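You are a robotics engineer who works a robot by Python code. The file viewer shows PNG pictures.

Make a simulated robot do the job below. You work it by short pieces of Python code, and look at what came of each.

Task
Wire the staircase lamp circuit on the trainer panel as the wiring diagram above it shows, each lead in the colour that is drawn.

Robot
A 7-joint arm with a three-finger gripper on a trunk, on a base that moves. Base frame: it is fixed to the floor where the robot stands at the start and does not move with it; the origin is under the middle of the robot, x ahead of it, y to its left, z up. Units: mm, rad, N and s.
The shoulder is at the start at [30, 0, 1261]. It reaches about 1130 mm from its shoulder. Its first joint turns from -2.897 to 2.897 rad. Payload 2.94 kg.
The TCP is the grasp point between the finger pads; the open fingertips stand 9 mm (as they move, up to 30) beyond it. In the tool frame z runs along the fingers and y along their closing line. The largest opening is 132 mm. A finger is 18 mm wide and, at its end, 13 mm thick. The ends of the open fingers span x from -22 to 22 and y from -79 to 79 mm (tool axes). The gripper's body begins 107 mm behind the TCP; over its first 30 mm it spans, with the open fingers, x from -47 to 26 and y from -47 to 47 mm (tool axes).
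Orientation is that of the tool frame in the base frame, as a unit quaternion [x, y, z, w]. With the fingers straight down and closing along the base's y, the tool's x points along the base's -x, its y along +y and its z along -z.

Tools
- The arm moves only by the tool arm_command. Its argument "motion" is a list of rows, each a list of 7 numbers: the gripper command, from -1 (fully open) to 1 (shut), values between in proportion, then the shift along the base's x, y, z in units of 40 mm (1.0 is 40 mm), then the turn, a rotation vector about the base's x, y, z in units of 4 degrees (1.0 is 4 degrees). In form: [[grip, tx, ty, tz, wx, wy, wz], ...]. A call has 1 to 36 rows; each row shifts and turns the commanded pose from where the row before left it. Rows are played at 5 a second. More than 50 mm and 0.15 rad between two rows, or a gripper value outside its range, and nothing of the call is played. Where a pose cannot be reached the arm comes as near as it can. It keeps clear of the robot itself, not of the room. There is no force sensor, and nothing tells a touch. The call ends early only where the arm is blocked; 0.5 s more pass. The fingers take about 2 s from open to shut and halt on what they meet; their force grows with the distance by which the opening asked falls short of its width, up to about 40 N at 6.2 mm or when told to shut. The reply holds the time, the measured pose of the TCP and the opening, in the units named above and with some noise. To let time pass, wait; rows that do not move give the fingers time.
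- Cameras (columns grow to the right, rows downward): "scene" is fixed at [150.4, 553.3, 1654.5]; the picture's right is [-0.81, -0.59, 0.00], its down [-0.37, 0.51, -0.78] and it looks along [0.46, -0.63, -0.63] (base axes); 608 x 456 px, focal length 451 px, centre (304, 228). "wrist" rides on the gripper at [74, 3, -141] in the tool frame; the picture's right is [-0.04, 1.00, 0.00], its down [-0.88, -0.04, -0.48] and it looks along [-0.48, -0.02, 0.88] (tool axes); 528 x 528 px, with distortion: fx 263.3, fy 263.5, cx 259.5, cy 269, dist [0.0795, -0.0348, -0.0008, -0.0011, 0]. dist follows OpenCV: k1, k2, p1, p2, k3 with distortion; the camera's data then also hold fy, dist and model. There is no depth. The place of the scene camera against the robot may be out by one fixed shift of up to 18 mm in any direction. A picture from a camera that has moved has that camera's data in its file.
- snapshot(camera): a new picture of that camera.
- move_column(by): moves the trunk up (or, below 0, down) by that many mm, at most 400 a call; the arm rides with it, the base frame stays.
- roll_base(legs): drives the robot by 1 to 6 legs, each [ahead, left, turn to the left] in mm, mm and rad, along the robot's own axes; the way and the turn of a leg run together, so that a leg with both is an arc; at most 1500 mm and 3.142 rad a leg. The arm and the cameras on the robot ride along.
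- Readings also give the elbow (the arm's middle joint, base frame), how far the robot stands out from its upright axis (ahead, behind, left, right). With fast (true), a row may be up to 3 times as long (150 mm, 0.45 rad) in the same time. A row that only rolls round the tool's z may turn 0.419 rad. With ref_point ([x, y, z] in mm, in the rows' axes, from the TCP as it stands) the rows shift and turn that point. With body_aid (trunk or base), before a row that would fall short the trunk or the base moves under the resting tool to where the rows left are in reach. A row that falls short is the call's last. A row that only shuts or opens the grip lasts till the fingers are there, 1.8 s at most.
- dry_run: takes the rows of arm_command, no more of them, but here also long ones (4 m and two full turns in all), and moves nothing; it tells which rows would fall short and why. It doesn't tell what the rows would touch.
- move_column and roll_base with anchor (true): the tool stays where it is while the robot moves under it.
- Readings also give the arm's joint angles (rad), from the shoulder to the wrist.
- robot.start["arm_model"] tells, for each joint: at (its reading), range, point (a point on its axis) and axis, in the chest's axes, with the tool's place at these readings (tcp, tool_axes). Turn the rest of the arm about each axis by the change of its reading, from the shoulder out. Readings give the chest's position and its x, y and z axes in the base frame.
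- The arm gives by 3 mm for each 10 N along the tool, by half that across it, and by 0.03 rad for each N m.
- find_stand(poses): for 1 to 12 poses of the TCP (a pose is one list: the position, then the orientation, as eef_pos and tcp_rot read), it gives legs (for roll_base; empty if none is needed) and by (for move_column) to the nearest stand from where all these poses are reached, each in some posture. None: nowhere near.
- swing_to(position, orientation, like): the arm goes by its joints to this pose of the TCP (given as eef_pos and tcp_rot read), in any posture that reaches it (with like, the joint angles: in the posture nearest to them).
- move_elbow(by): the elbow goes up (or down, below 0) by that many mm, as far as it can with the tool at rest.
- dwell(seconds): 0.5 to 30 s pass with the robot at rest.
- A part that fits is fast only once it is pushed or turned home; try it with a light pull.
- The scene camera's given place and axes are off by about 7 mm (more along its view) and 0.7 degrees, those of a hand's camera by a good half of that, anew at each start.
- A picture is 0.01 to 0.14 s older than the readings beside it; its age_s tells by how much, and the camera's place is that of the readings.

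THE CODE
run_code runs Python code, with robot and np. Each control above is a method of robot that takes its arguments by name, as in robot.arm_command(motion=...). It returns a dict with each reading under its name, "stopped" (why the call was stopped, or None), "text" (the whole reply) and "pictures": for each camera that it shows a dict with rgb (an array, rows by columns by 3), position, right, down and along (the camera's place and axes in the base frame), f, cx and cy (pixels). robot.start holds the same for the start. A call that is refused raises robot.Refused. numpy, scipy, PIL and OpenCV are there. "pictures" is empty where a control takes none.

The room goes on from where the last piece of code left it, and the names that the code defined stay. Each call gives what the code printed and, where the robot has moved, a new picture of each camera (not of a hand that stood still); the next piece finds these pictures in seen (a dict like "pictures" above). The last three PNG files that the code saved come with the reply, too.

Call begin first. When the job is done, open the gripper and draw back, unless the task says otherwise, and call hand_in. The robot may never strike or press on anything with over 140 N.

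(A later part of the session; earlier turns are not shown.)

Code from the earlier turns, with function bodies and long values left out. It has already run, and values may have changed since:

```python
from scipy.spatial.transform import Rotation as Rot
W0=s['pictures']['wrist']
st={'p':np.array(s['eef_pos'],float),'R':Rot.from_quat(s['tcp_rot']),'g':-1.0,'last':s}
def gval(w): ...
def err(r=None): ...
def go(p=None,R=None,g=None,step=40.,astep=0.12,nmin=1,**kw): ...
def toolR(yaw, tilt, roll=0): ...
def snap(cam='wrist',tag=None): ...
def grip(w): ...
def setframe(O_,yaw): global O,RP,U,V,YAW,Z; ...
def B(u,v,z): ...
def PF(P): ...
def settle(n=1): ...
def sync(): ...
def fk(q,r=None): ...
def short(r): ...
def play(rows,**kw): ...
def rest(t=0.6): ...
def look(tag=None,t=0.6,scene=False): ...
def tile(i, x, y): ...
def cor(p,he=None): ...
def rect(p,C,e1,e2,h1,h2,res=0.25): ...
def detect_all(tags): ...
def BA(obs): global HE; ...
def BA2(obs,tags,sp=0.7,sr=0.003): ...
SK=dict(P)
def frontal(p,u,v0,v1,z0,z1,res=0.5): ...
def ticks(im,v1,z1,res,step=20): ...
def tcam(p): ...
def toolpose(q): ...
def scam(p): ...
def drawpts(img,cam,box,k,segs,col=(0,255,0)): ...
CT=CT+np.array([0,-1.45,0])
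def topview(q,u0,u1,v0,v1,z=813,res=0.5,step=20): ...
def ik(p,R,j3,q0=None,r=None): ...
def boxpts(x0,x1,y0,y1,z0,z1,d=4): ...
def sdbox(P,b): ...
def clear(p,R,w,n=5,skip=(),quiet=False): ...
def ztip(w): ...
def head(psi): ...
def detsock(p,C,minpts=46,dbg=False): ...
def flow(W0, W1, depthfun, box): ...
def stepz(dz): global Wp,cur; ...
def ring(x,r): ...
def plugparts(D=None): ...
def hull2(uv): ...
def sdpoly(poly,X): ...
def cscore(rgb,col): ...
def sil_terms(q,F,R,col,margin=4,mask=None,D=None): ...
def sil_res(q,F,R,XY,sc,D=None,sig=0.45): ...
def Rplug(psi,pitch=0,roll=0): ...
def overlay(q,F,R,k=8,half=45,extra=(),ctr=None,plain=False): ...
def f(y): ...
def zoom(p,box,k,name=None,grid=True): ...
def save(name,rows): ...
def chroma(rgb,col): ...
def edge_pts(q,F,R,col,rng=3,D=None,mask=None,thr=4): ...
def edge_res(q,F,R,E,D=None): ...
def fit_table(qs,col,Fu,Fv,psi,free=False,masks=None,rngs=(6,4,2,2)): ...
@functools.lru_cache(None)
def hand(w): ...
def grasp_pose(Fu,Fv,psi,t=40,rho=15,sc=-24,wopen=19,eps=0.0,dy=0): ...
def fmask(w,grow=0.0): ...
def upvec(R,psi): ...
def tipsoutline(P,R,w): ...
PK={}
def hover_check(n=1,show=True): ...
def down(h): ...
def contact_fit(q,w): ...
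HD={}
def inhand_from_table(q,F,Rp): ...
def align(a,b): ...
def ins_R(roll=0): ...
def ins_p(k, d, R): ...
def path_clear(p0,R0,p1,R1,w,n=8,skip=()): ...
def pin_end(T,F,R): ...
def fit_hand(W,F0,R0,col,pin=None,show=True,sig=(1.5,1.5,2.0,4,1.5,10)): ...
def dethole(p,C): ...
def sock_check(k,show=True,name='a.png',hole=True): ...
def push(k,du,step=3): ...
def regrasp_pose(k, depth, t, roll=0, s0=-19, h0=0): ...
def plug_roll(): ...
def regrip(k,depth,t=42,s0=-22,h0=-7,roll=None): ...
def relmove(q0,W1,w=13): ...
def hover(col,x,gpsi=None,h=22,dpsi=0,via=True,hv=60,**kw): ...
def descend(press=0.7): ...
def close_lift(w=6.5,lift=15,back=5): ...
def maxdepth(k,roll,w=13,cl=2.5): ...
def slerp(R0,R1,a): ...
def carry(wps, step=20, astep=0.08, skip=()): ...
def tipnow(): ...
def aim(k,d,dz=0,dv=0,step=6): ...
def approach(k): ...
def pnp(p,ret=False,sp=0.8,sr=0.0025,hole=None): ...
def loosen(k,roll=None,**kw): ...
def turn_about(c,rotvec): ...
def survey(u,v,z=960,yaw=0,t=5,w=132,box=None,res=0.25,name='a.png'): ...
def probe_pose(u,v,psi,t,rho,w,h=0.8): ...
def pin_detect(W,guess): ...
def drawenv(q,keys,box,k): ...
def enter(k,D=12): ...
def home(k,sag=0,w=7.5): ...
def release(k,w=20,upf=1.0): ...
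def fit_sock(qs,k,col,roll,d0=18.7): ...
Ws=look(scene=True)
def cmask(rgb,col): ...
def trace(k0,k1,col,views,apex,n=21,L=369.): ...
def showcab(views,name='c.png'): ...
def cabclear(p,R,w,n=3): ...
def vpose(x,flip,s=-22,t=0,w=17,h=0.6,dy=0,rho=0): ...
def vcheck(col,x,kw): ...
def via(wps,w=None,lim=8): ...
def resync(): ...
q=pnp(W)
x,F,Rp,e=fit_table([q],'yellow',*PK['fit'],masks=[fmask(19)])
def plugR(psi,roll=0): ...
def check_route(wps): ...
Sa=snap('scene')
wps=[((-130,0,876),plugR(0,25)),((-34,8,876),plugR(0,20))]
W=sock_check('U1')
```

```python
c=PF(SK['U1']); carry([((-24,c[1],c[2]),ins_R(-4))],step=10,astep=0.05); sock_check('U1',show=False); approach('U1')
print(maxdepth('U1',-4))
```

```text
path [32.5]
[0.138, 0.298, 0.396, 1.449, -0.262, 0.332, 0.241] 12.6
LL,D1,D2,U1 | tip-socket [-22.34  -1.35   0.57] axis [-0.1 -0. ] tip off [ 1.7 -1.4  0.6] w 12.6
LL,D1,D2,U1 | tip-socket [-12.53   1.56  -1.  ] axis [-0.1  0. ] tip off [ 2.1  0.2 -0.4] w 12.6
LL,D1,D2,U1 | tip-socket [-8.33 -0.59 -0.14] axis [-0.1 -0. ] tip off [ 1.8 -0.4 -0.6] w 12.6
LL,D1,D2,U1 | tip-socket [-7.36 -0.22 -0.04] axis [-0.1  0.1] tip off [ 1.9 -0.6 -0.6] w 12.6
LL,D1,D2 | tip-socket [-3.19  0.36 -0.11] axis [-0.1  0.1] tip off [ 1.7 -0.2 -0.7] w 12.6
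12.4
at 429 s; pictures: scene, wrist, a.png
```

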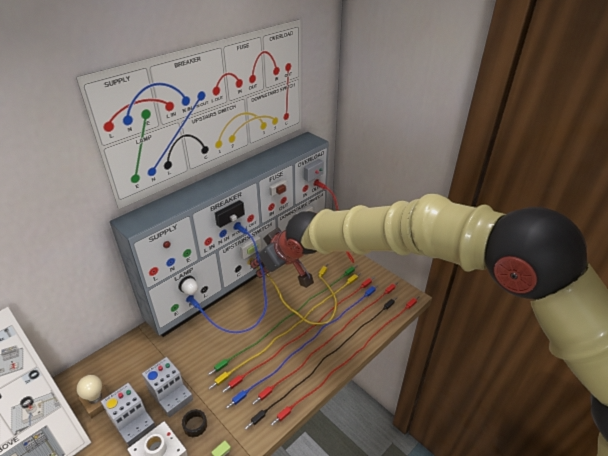

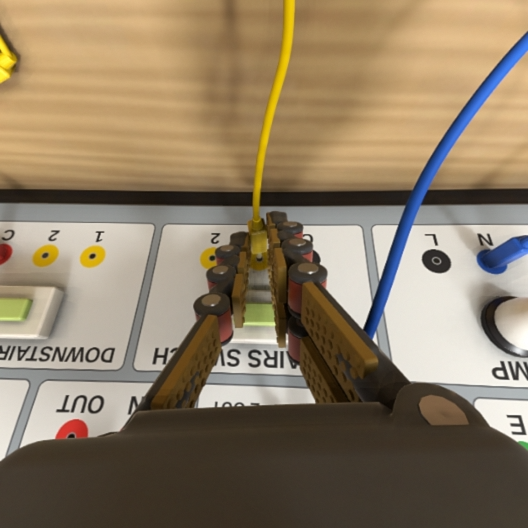

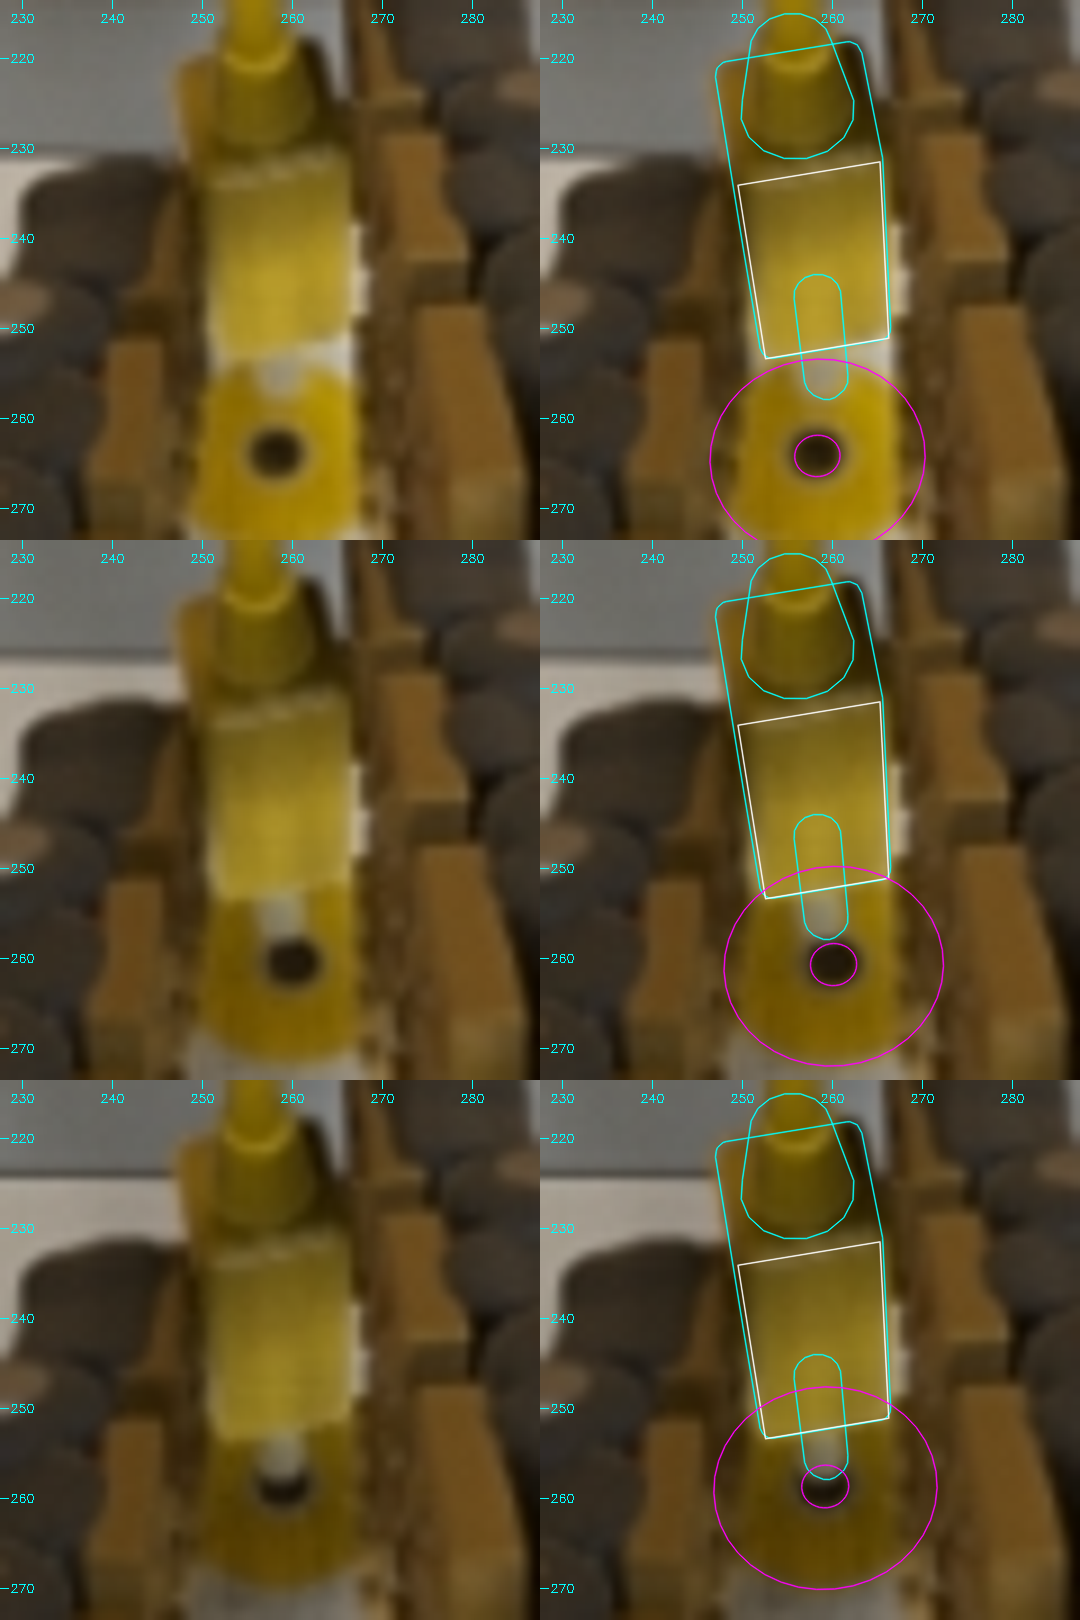

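```python
def pinfix(dcol,drow=0):
    # the pin is seen dcol, drow pixels from the model
    T=tcam(W0); d=(HD['tip']-CT)@T['along']/T['f']; dl=T['right']*dcol*d+T['down']*drow*d
    HD['tip']=HD['tip']+dl; HD['F']=HD['F']+dl; HD['e']=HD['e']+st['R'].apply(dl)@RP
pinfix(-0.5)
if enter('U1',11.5):
    P,R=toolpose(HD['q']); clear(P,R,18,3)
    loosen('U1',roll=-8)
```

```text
LL,D1,D2 | tip-socket [ 0.97 -0.7  -0.73] axis [-0.  0.] tip off [ 1.7 -0.9 -1.5] w 12.6
LL,D1,D2 | tip-socket [ 3.99  0.08 -0.32] axis [-0.  0.] tip off [ 1.2 -0.2 -1. ] w 12.6
LL,U2,D1,D2 | tip-socket [ 6.51  0.15 -0.32] axis [-0.  -0.2] tip off [ 0.3 -0.1 -1. ] w 12.6
LL,U2,D1,D2 | tip-socket [10.82  0.04 -0.23] axis [-0.  0.] tip off [ 1.1 -0.2 -1. ] w 12.6
clear: [(4.1, 'Btip', 'swU'), (5.3, 'B', 'rkU'), (5.7, 'Btip', 'rkU')]
LL,U2,D1,D2 | tip-socket [10.3  -0.47 -0.62] axis [-0.  -0.2] tip off [ 1.2 -0.7 -1.3] w 18.3
roll -8 clear: [(5.7, 'Btip', 'panel'), (11.4, 'B', 'swU'), (11.7, 'Btip', 'swU'), (13.6, 'B', 'rkU')]
LL,D1,D2 | tip-socket [10.97  0.42  0.92] axis [0.1 0.3] tip off [ 1.4 -0.3 -0.4] w 18.3
at 439 s; pictures: scene, wrist, b.png, a.png
```

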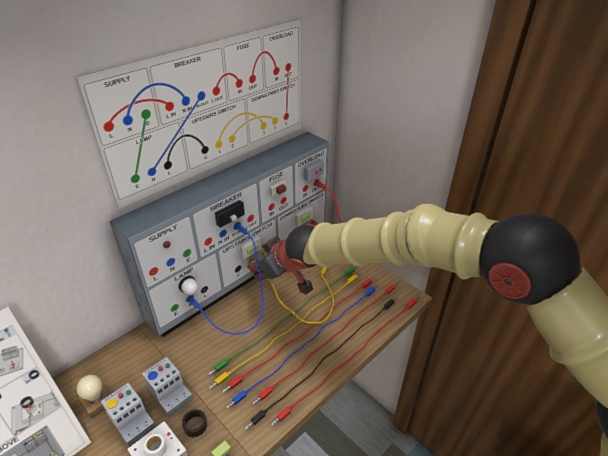

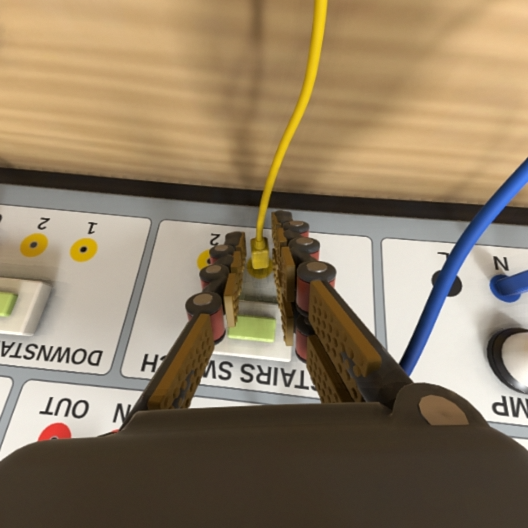

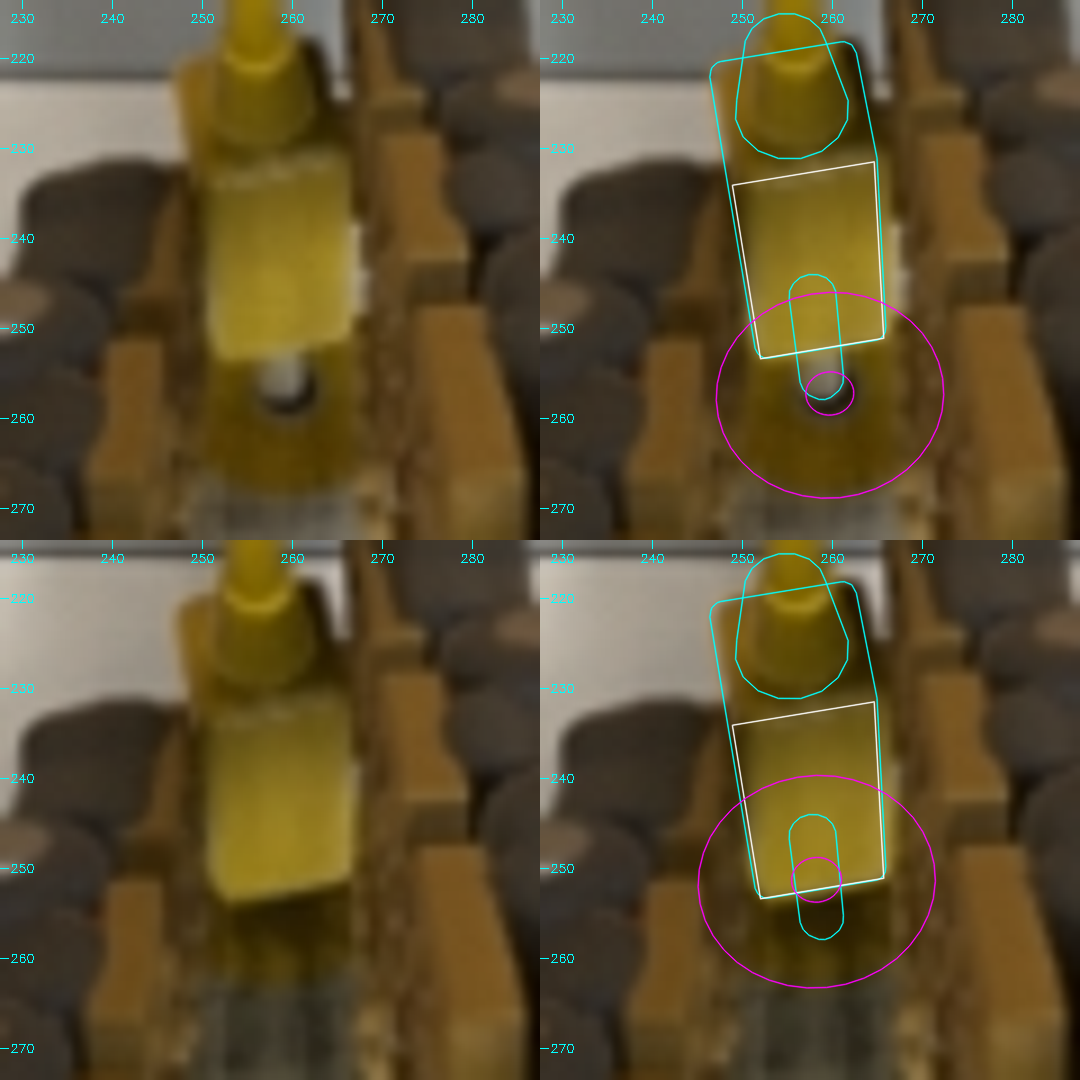

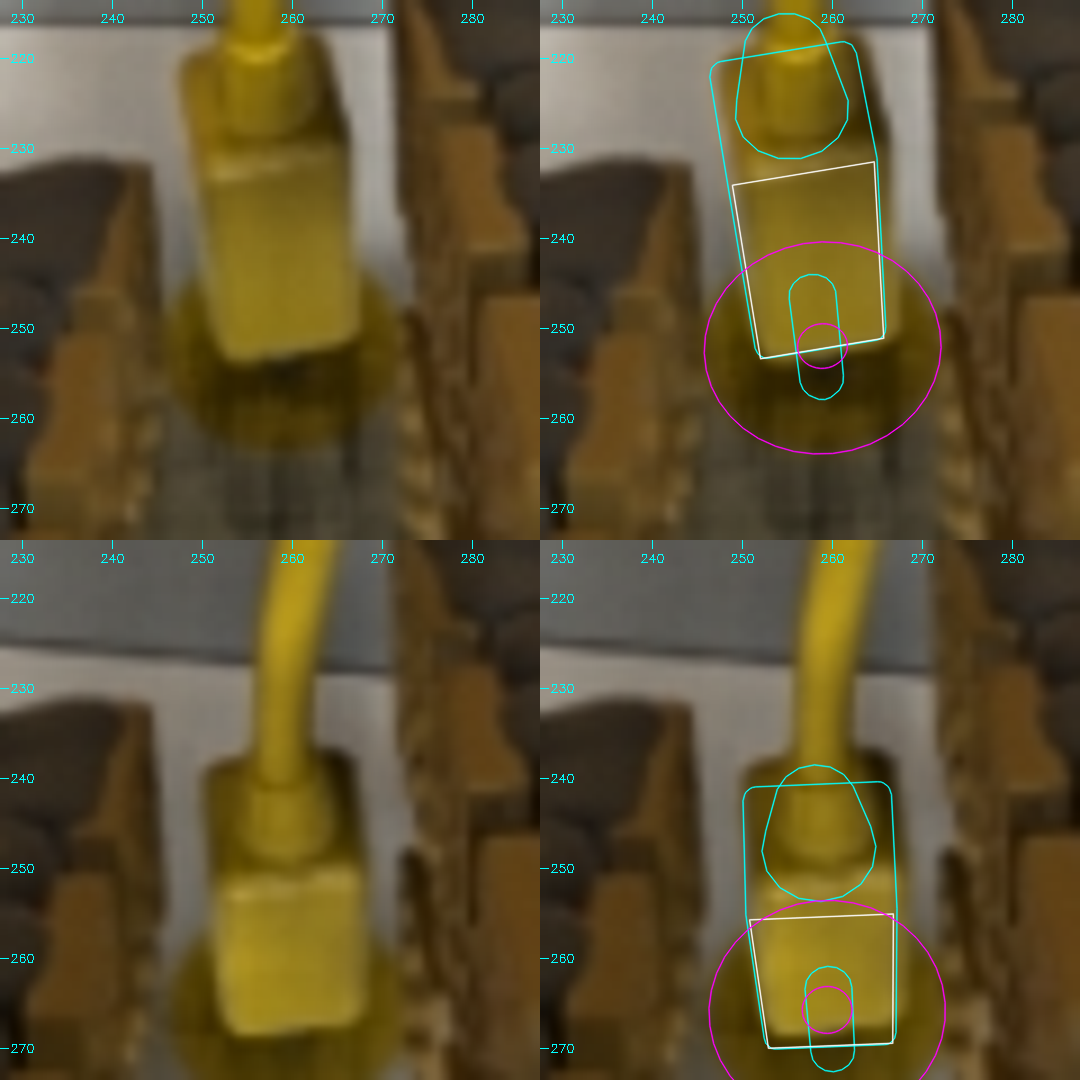

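```python
ok=home('U1',2.0)
if ok:
    release('U1'); go(st['p']+Z*40-U*50-V*25)
    q=survey(-200,-90,960,t=12,w=132,box=(-300,0,-280,120),res=0.33)
```

```text
D1,D2 | tip-socket [11.15  0.12 -0.99] axis [-0.5 -1.5] tip off [ 1.6 -0.1 -1.1] w 12.1
D1,D2 | tip-socket [17.97  0.43 -1.02] axis [-0.5 -2.2] tip off [-5.6  0.2 -1.1] w 12.1
push log (asked, moved) [(3.0, 1.4), (6.0, 2.8), (8.0, 5.5), (10.0, 7.5), (12.0, 7.5), (14.0, 7.5)] depth 11.2 -> 18.7 18.0 pull moved -0.06 after -0.1 n 54
retreat [11.2, 17.6, 19.0, 19.0, 26.3, 42.2]
['UC', 'U2', 'D1', 'D2']
at 460 s; pictures: scene, wrist, b.png, a.png
```

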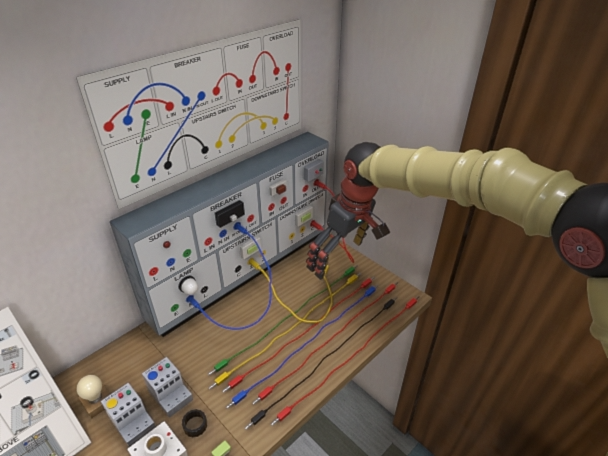

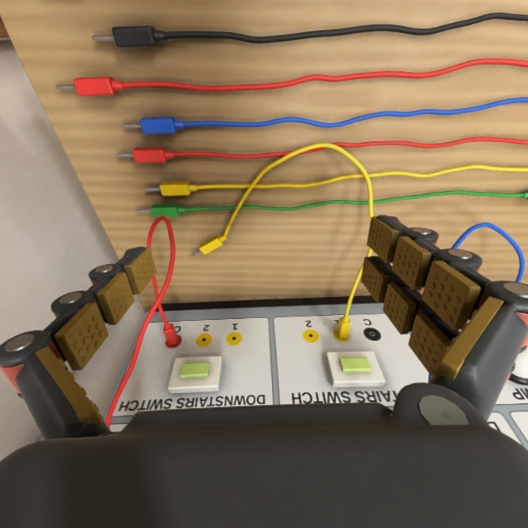

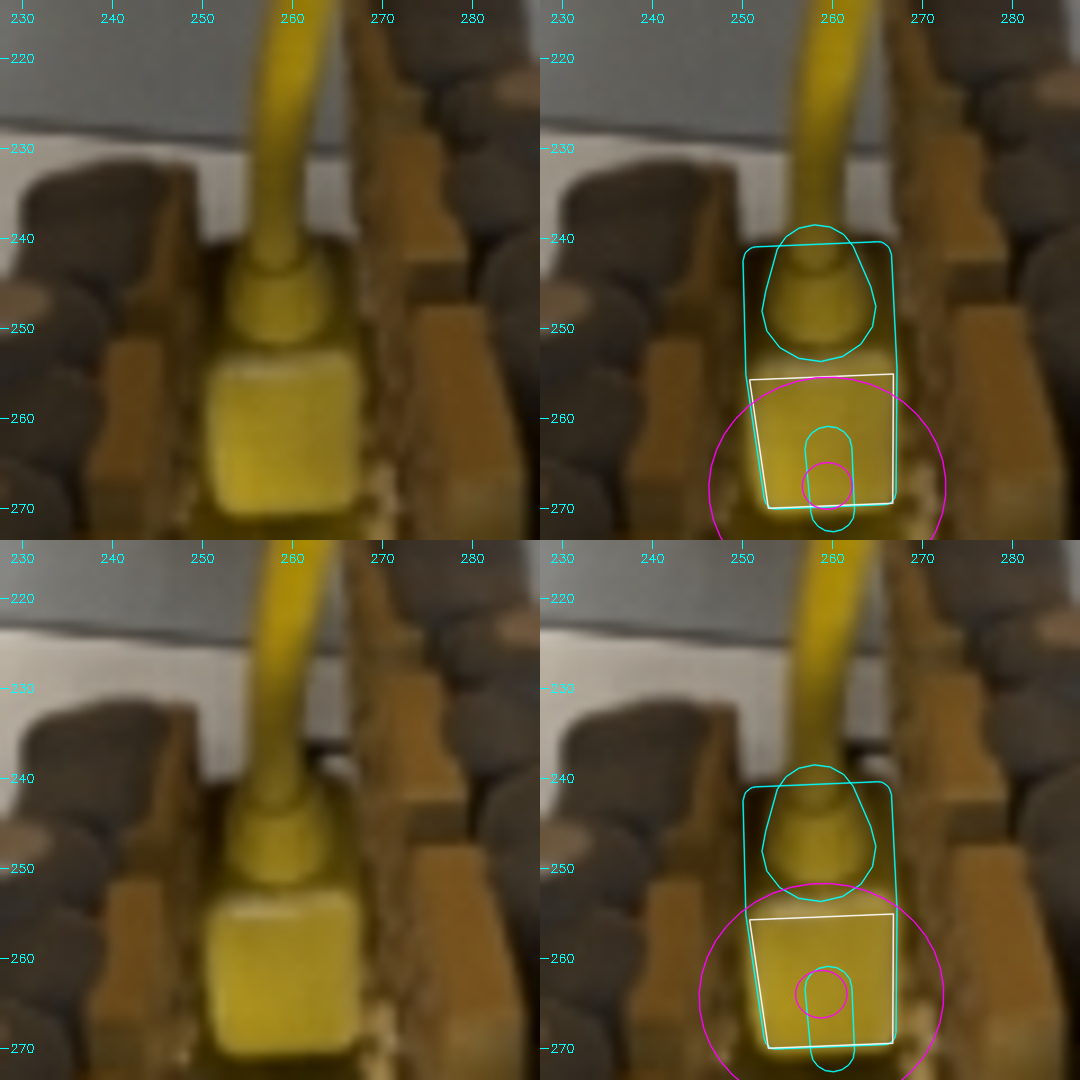

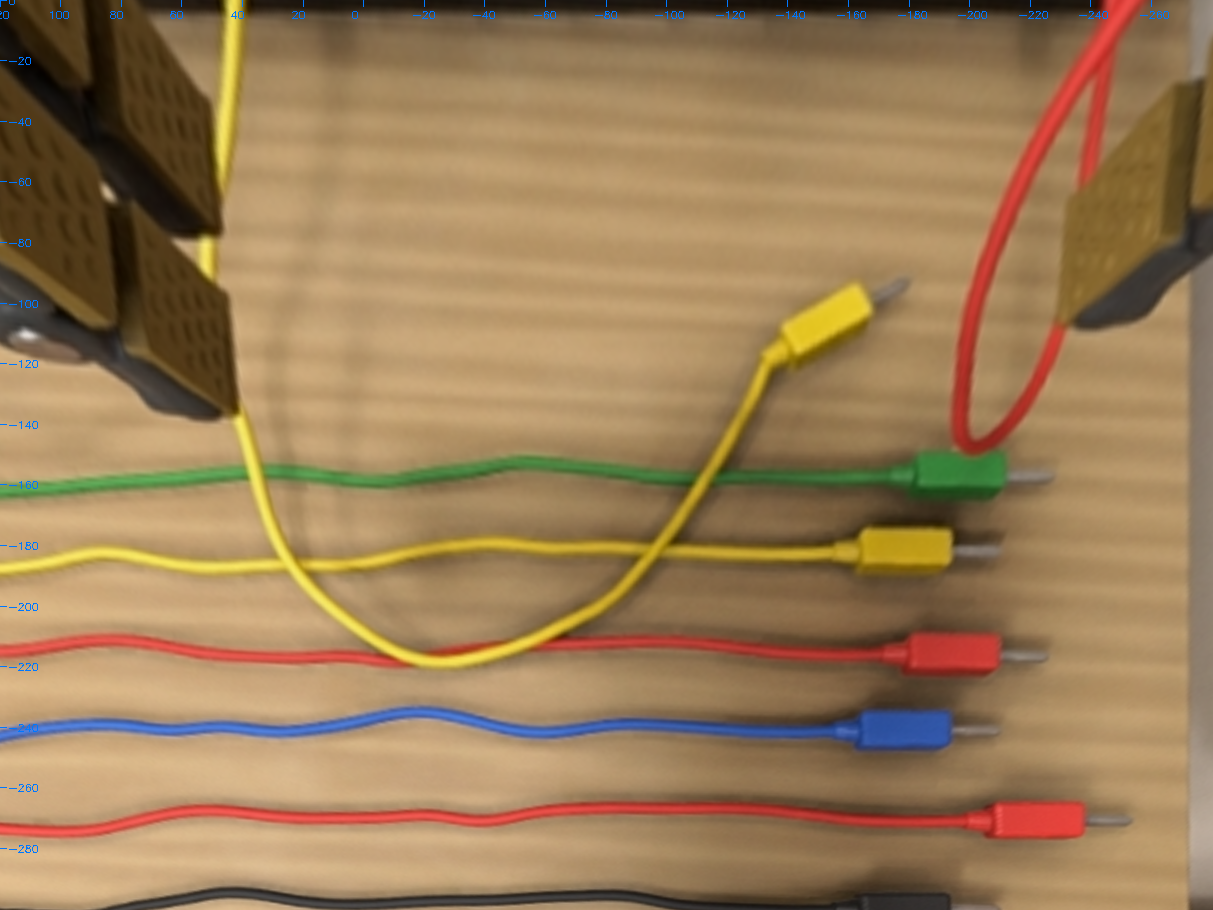

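```python
trace('DC','OO','red',[q,scam(Sa),pnp(Ws)],(-178,-180,868))
x,F,Rp,e=fit_table([q],'yellow',-99,-166,-59,masks=[fmask(131)]); print(x,e)
pg,Rg,dep=grasp_pose(*x,38,10); print(cabclear(pg,Rg,19),cabclear(pg+Z*60,Rg,19))
hover('yellow',tuple(x),t=38,rho=11,sc=-24,wopen=20,h=16)
x,F,Rp,e=fit_table([q,PK['q']],'yellow',*x,free=True,masks=[fmask(131),fmask(20)]); print('free fit',x,e)
```

```text
DC OO [[-38, -210, 876], [-75, -207, 872], [-108, -193, 872], [-142, -180, 870], [-176, -172, 875], [-168, -160, 906], [-146, -169, 932], [-123, -185, 955], [-98, -200, 976], [-71, -216, 994], [-38, -222, 1006]]
[ -97.24  -164.82   -58.364] (40, 0.54)
[(31, 'T', 'DC-OO'), (41, 'palm', 'DC-OO'), (44, 'Ttip', 'DC-OO')] [(15, 'T', 'DC-OO'), (16, 'Ttip', 'DC-OO'), (38, 'Btip', 'DC-OO')]
clear: [(73.6, 'Btip', 'DC'), (78.3, 'B', 'DC'), (80.4, 'Btip', 'panel'), (86.9, 'B', 'panel'), (88.8, 'Btip', 'foot')]
path [np.float64(15.70603493516262), 127.8, 118.4, 109.3, 100.4, 91.8, 83.4, 75.3, 67.4, 59.7, 59.7, 45.0, 30.4, 15.7]
[0.227, 0.291, 0.569, 1.365, -0.92, 0.552, 1.74] 20.4
sockets ['D1', 'D2'] fit [ -97.593 -164.814  -60.004] (62, 0.31) to go (fwd,left,up) [ -3.887  -1.893 -14.186] rot [-0.12  -0.057 -1.538] off [ 4.194 -1.571 -1.419] depth 5.7
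free fit [ -97.557 -164.793  -59.908   -0.265   -0.446    3.815] (103, 0.35)
at 464 s; pictures: scene, wrist, a.png
```

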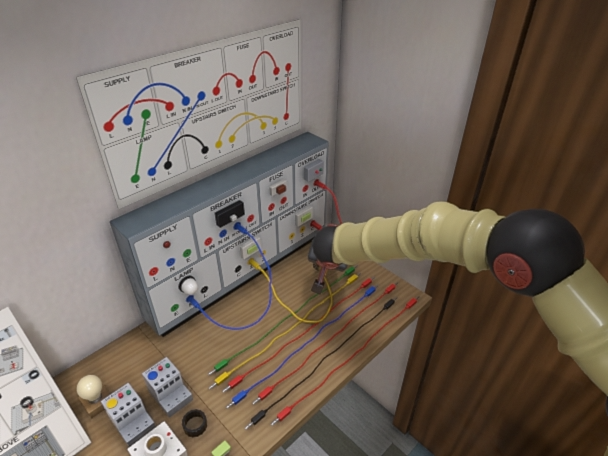

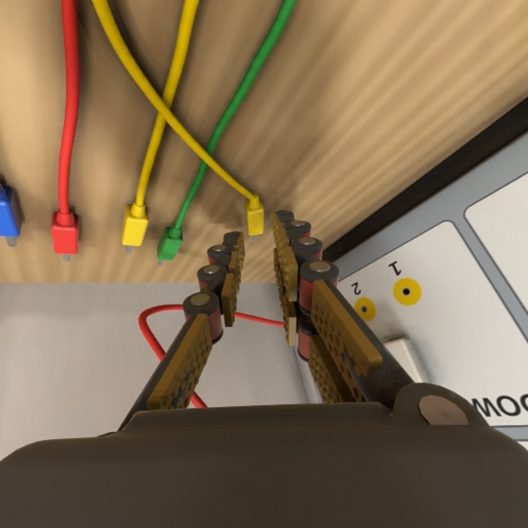

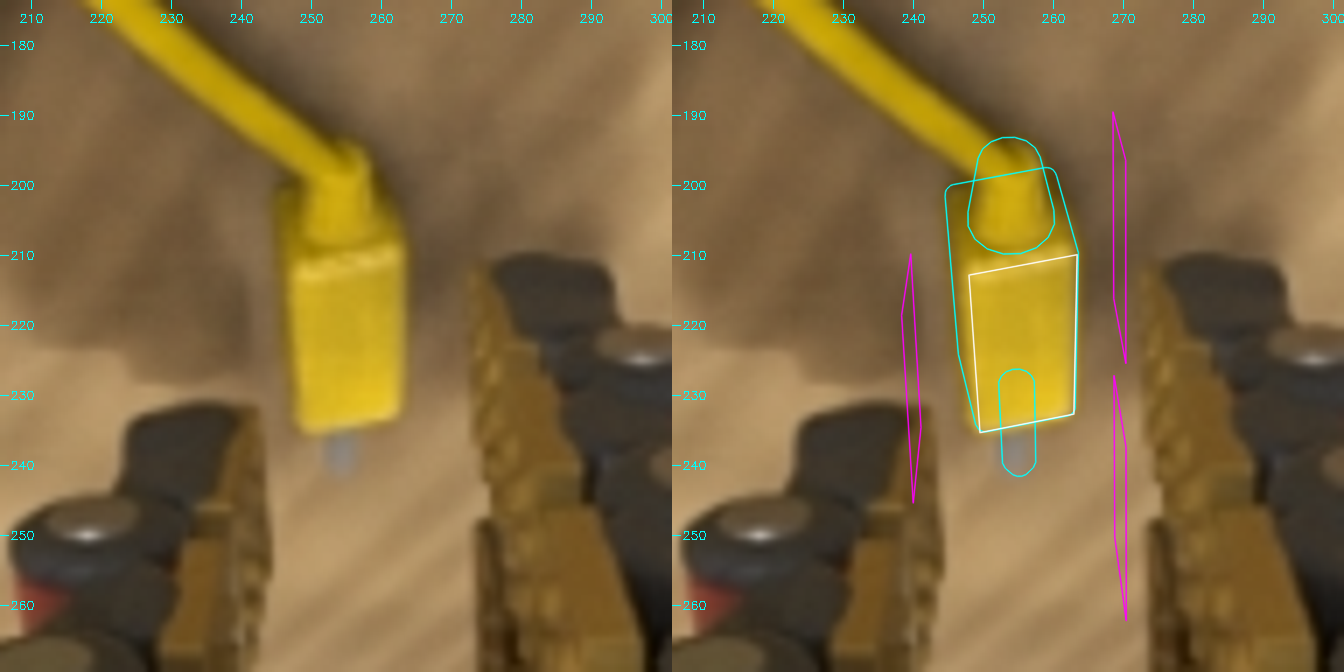

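```python
descend(); close_lift(lift=15,back=0)
def options(k,rolls):
    for ro in rolls:
        R=ins_R(ro); print(ro,maxdepth(k,ro),cabclear(ins_p(k,12,R),R,13,2),cabclear(ins_p(k,-50,R),R,13,1))
options('D1',(-30,-20,-10,0,10))
```

```text
sockets ['D1', 'D2'] fit [ -98.025 -164.487  -59.937] (59, 0.27) to go (fwd,left,up) [-0.11  -0.513 -8.509] rot [-0.106 -0.06  -0.034] off [ 4.138 -1.162 -0.822] depth 5.7
sockets ['D1'] fit [ -97.419 -165.627  -60.007] (55, 0.34) to go (fwd,left,up) [ 1.863  0.05  -0.274] rot [-0.049 -0.26  -0.086] off [ 3.655 -0.708 -0.125] depth 5.7
low was 0.2 fit [ -97.622 -165.321  -59.967] (55, 0.34) sc -25.6 thumb corner above axis 0.6
w 20.4
w 12.7 12.7
pin seen at [257.388 259.294] 0.24
in hand: change [ 0.048 -1.118  0.055 -0.91  -0.1    5.613] 43 0.46 tip [-25.61   -1.633  53.924] end px [257.502 259.287] tilt 37.6 yaw -0.9
-30 16.9 [(57, 'palm', 'LN-BNO'), (65, 'Ttip', 'DC-OO')] [(42, 'T', 'DC-OO')]
-20 16.9 [(50, 'palm', 'DC-OO'), (58, 'T', 'DC-OO')] [(35, 'T', 'DC-OO')]
-10 16.9 [(33, 'palm', 'DC-OO'), (42, 'T', 'DC-OO')] [(26, 'T', 'DC-OO')]
0 16.9 [(17, 'palm', 'DC-OO'), (23, 'T', 'DC-OO')] [(15, 'T', 'DC-OO')]
10 16.9 [(5, 'T', 'DC-OO'), (5, 'palm', 'DC-OO')] [(3, 'T', 'DC-OO')]
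at 470 s; pictures: scene, wrist, a.png, b.png
```

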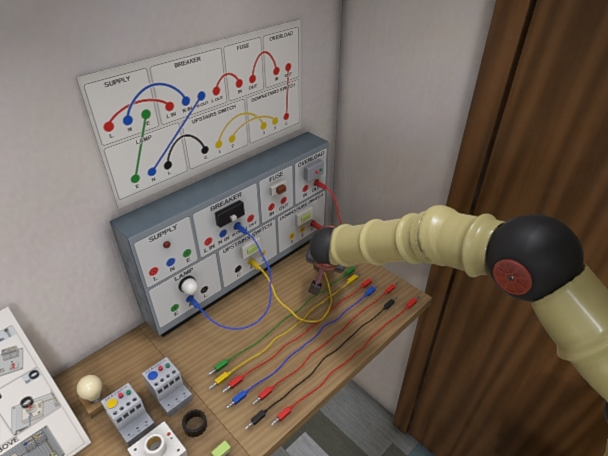

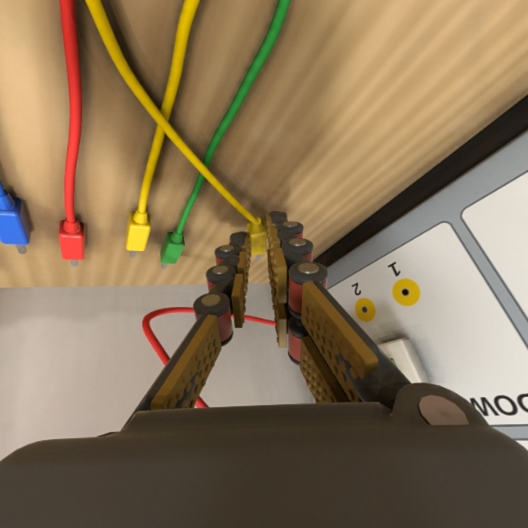

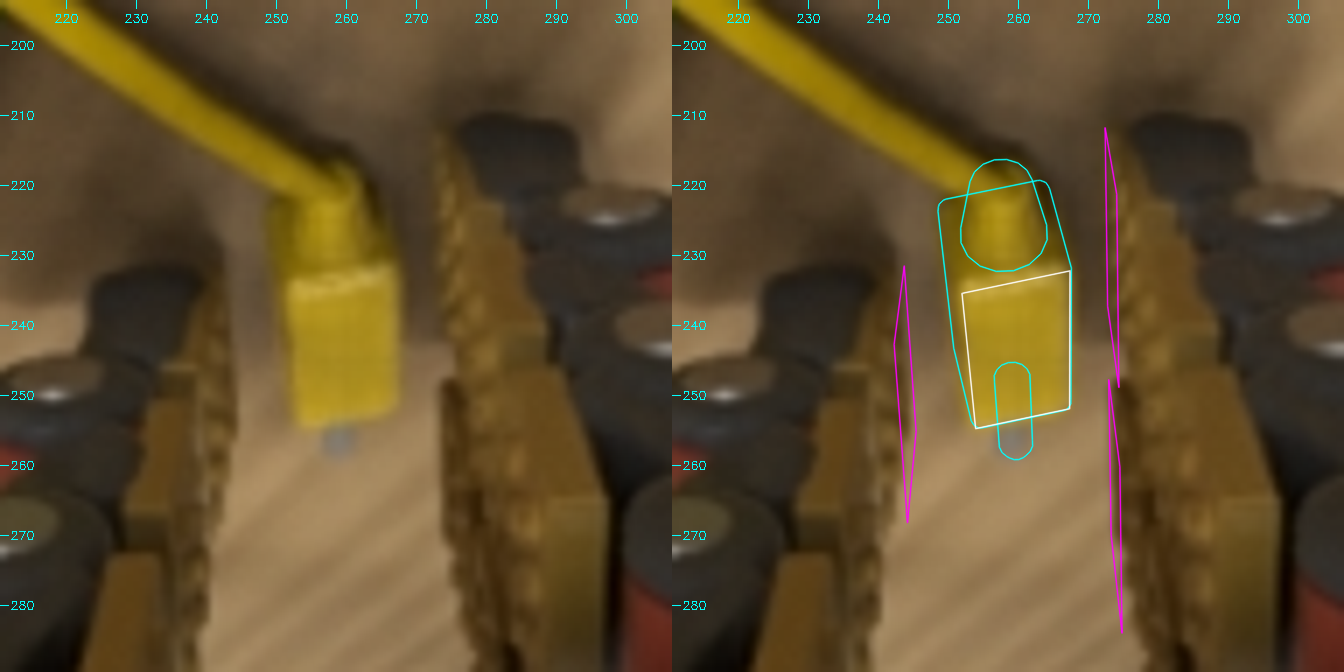

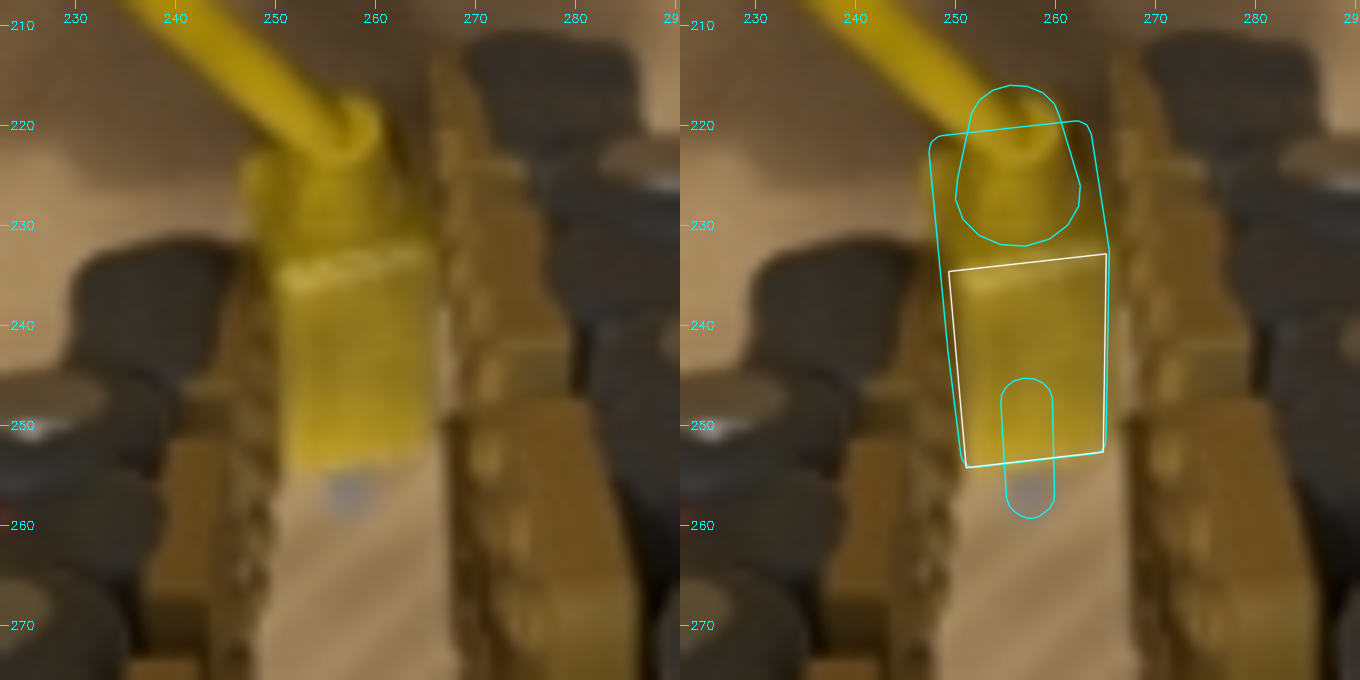

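```python
Ri=ins_R(-15);R0_=st['R'];c=PF(SK['D1']); print(tipnow())
wps=[((-80,-150,845),slerp(R0_,Ri,0.25)),((-50,-125,872),slerp(R0_,Ri,0.8)),((-28,c[1],c[2]),Ri)]
check_route(wps); carry(wps,step=15); HD['k']='D1'; W=sock_check('D1',show=False); approach('D1')
```

```text
[ -93.268 -181.708  822.356]
(-80, -150, 845) 15.4 (29, 'T', 'DC-OO')
(-50, -125, 872) 34.7 (43, 'T', 'DC-OO')
(-28, np.float64(-130.36724100298153), np.float64(875.7695684133281)) 45.5 (38, 'T', 'DC-OO')
path [15.4, 34.7, 45.5]
[0.307, 0.401, 0.215, 1.55, -0.358, 0.304, 0.058] 12.7
UC,U2,D1 | tip-socket [-25.48  -1.36  -1.22] axis [-0.  0.] tip off [ 2.5 -1.4 -1.2] w 12.7
UC,U2,D1 | tip-socket [-13.05   0.4    0.78] axis [-0. -0.] tip off [ 2.5 -1.  -0.4] w 12.7
UC,U2,D1 | tip-socket [-7.77 -0.09 -0.61] axis [-0.   0.1] tip off [ 2.7 -1.  -1. ] w 12.7
UC,U2,D2,D1 | tip-socket [-7.26  0.27  0.04] axis [0. 0.] tip off [ 2.9 -0.8 -1. ] w 12.7
UC,U2,D2 | tip-socket [-3.68 -0.12  0.09] axis [-0.1 -0.1] tip off [ 2.3 -0.9 -0.9] w 12.7
at 480 s; pictures: scene, wrist, a.png
```

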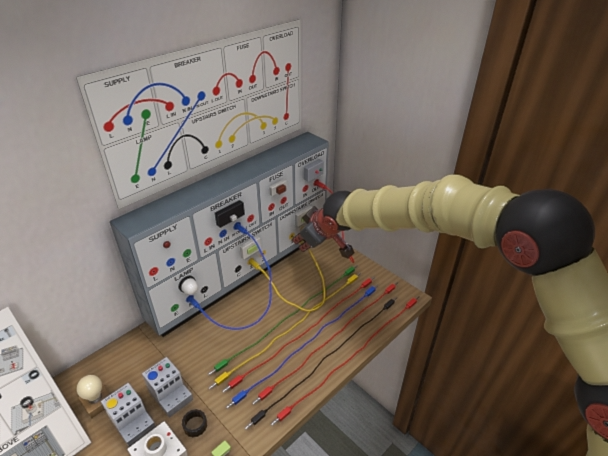

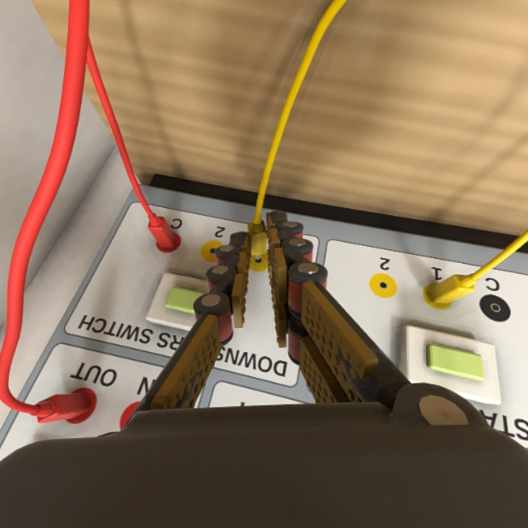

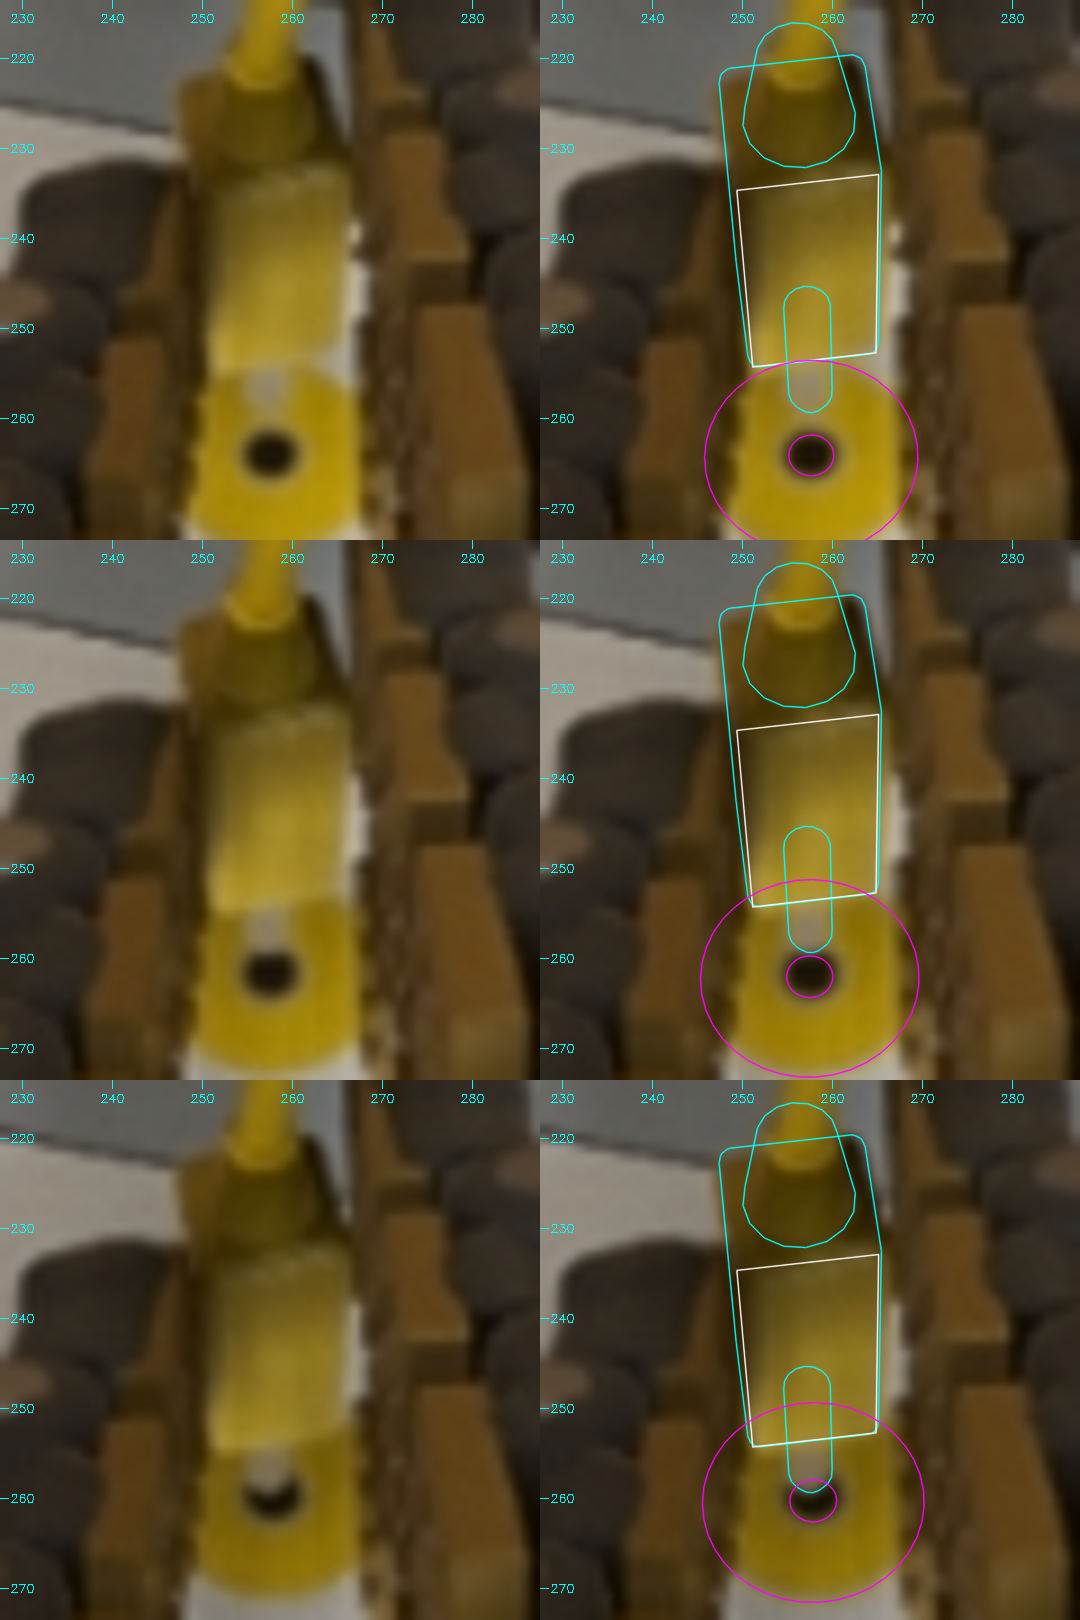

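```python
pinfix(-0.25)
if enter('D1',13):
    loosen('D1',roll=-25)
```

```text
UC,U2,D2 | tip-socket [ 1.08  0.3  -0.89] axis [-0.  0.] tip off [ 2.3 -0.6 -1.8] w 12.7
UC,U2 | tip-socket [3.98 0.02 0.05] axis [-0.1 -0.1] tip off [ 1.7 -0.9 -0.9] w 12.7
UC,U2 | tip-socket [ 5.93 -0.04  0.09] axis [-0.2 -0.3] tip off [ 0.2 -0.9 -0.8] w 12.7
UC,U2 | tip-socket [10.14 -0.02  0.02] axis [ 0.  -0.2] tip off [ 0.9 -0.9 -0.9] w 12.7
UC,U2 | tip-socket [11.4  -0.14  0.19] axis [-0.1 -0.5] tip off [-0.7 -1.  -0.7] w 12.7
LAG 2.9539228731720066
at 486 s; pictures: scene, wrist, b.png
```

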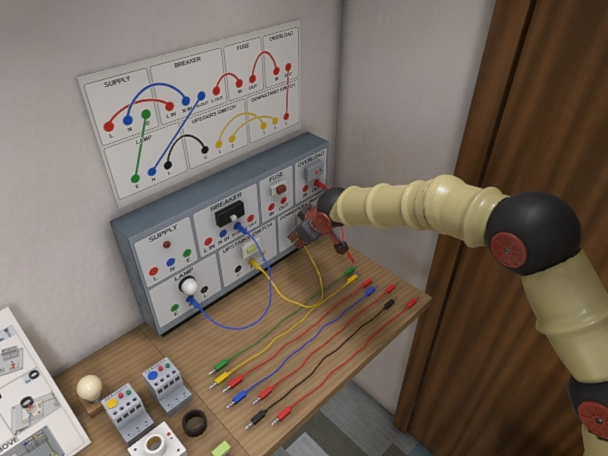

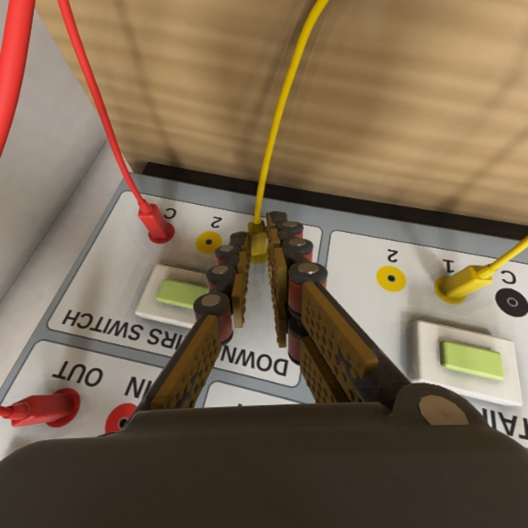

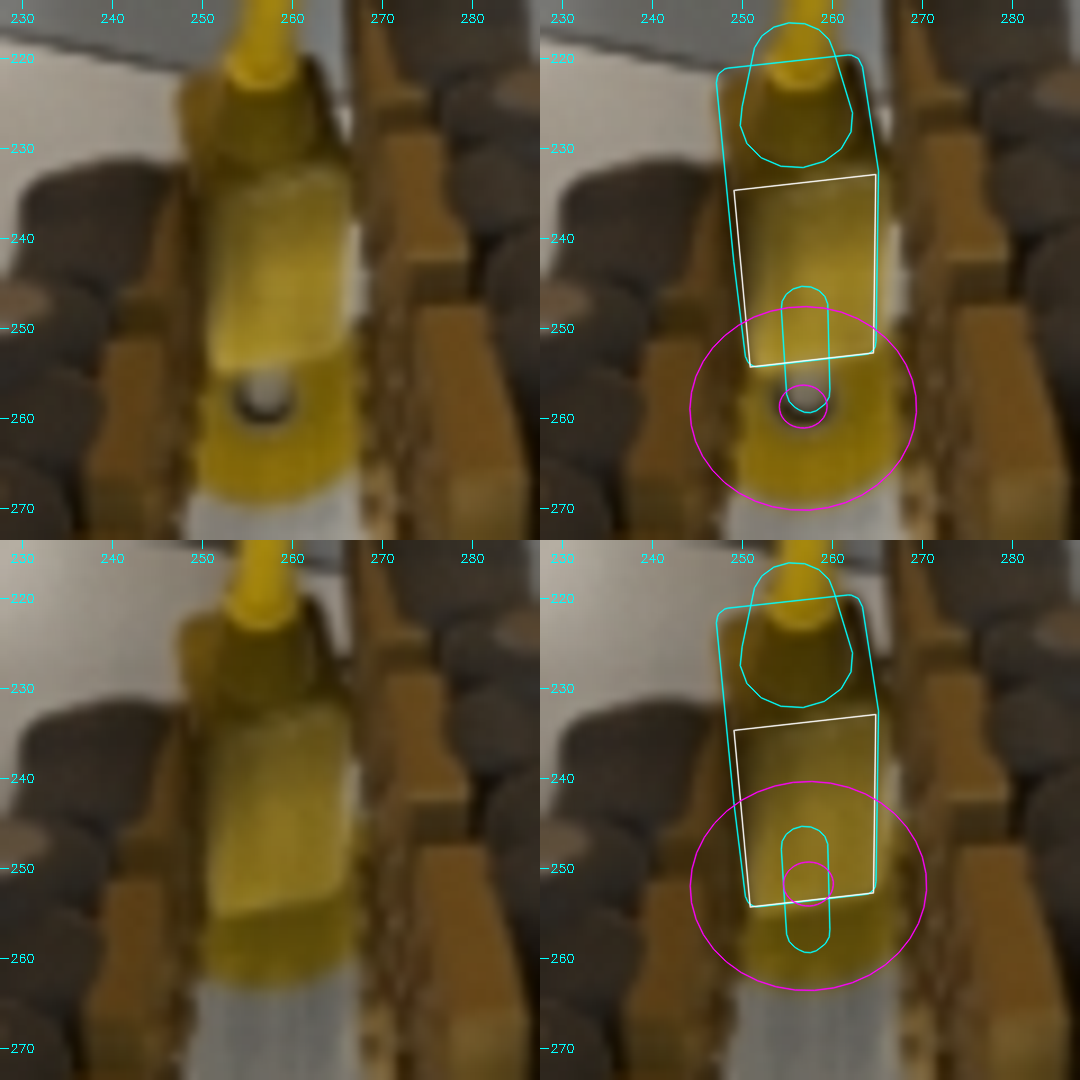

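```python
def autosag():
    # rows of the plug's rear and front top edges are compared by eye in a.png; a mean sag is used here
    return 1.5
loosen('D1',roll=-25)
ok=home('D1',1.5)
if ok:
    release('D1'); go(st['p']+Z*40-U*60+V*10)
    q=survey(-230,-90,970,t=12,w=132); qR=q
    q=survey(-230,180,950,t=12,w=132,box=(-340,0,-40,320),res=0.33,name='c.png')
```

```text
UC,U2,D2 | tip-socket [11.25  0.63 -0.53] axis [ 0.  -0.2] tip off [ 2.1 -0.3 -1.5] w 18.4
roll -25 clear: [(5.7, 'Btip', 'panel'), (15.3, 'Ttip', 'panel'), (19.2, 'T', 'swD'), (19.5, 'Ttip', 'swD')]
UC,U2 | tip-socket [11.42 -0.61  1.14] axis [0.  0.1] tip off [ 2.2 -0.9 -0.3] w 18.4
UC,U2,D2 | tip-socket [10.86  0.8  -0.56] axis [-1.  -1.3] tip off [ 1.6 -0.  -0.6] w 12.1
U2,D2 | tip-socket [16.59  0.26 -1.13] axis [-1.1 -1.6] tip off [-4.6 -0.6 -1.2] w 12.1
push log (asked, moved) [(3.0, -0.1), (6.0, 3.5), (8.0, 5.3), (10.0, 5.4), (12.0, 5.5)] depth 10.9 -> 16.4 16.6 pull moved 0.06 after 0.14 n 61
at 503 s; pictures: scene, wrist, a.png, b.png
```

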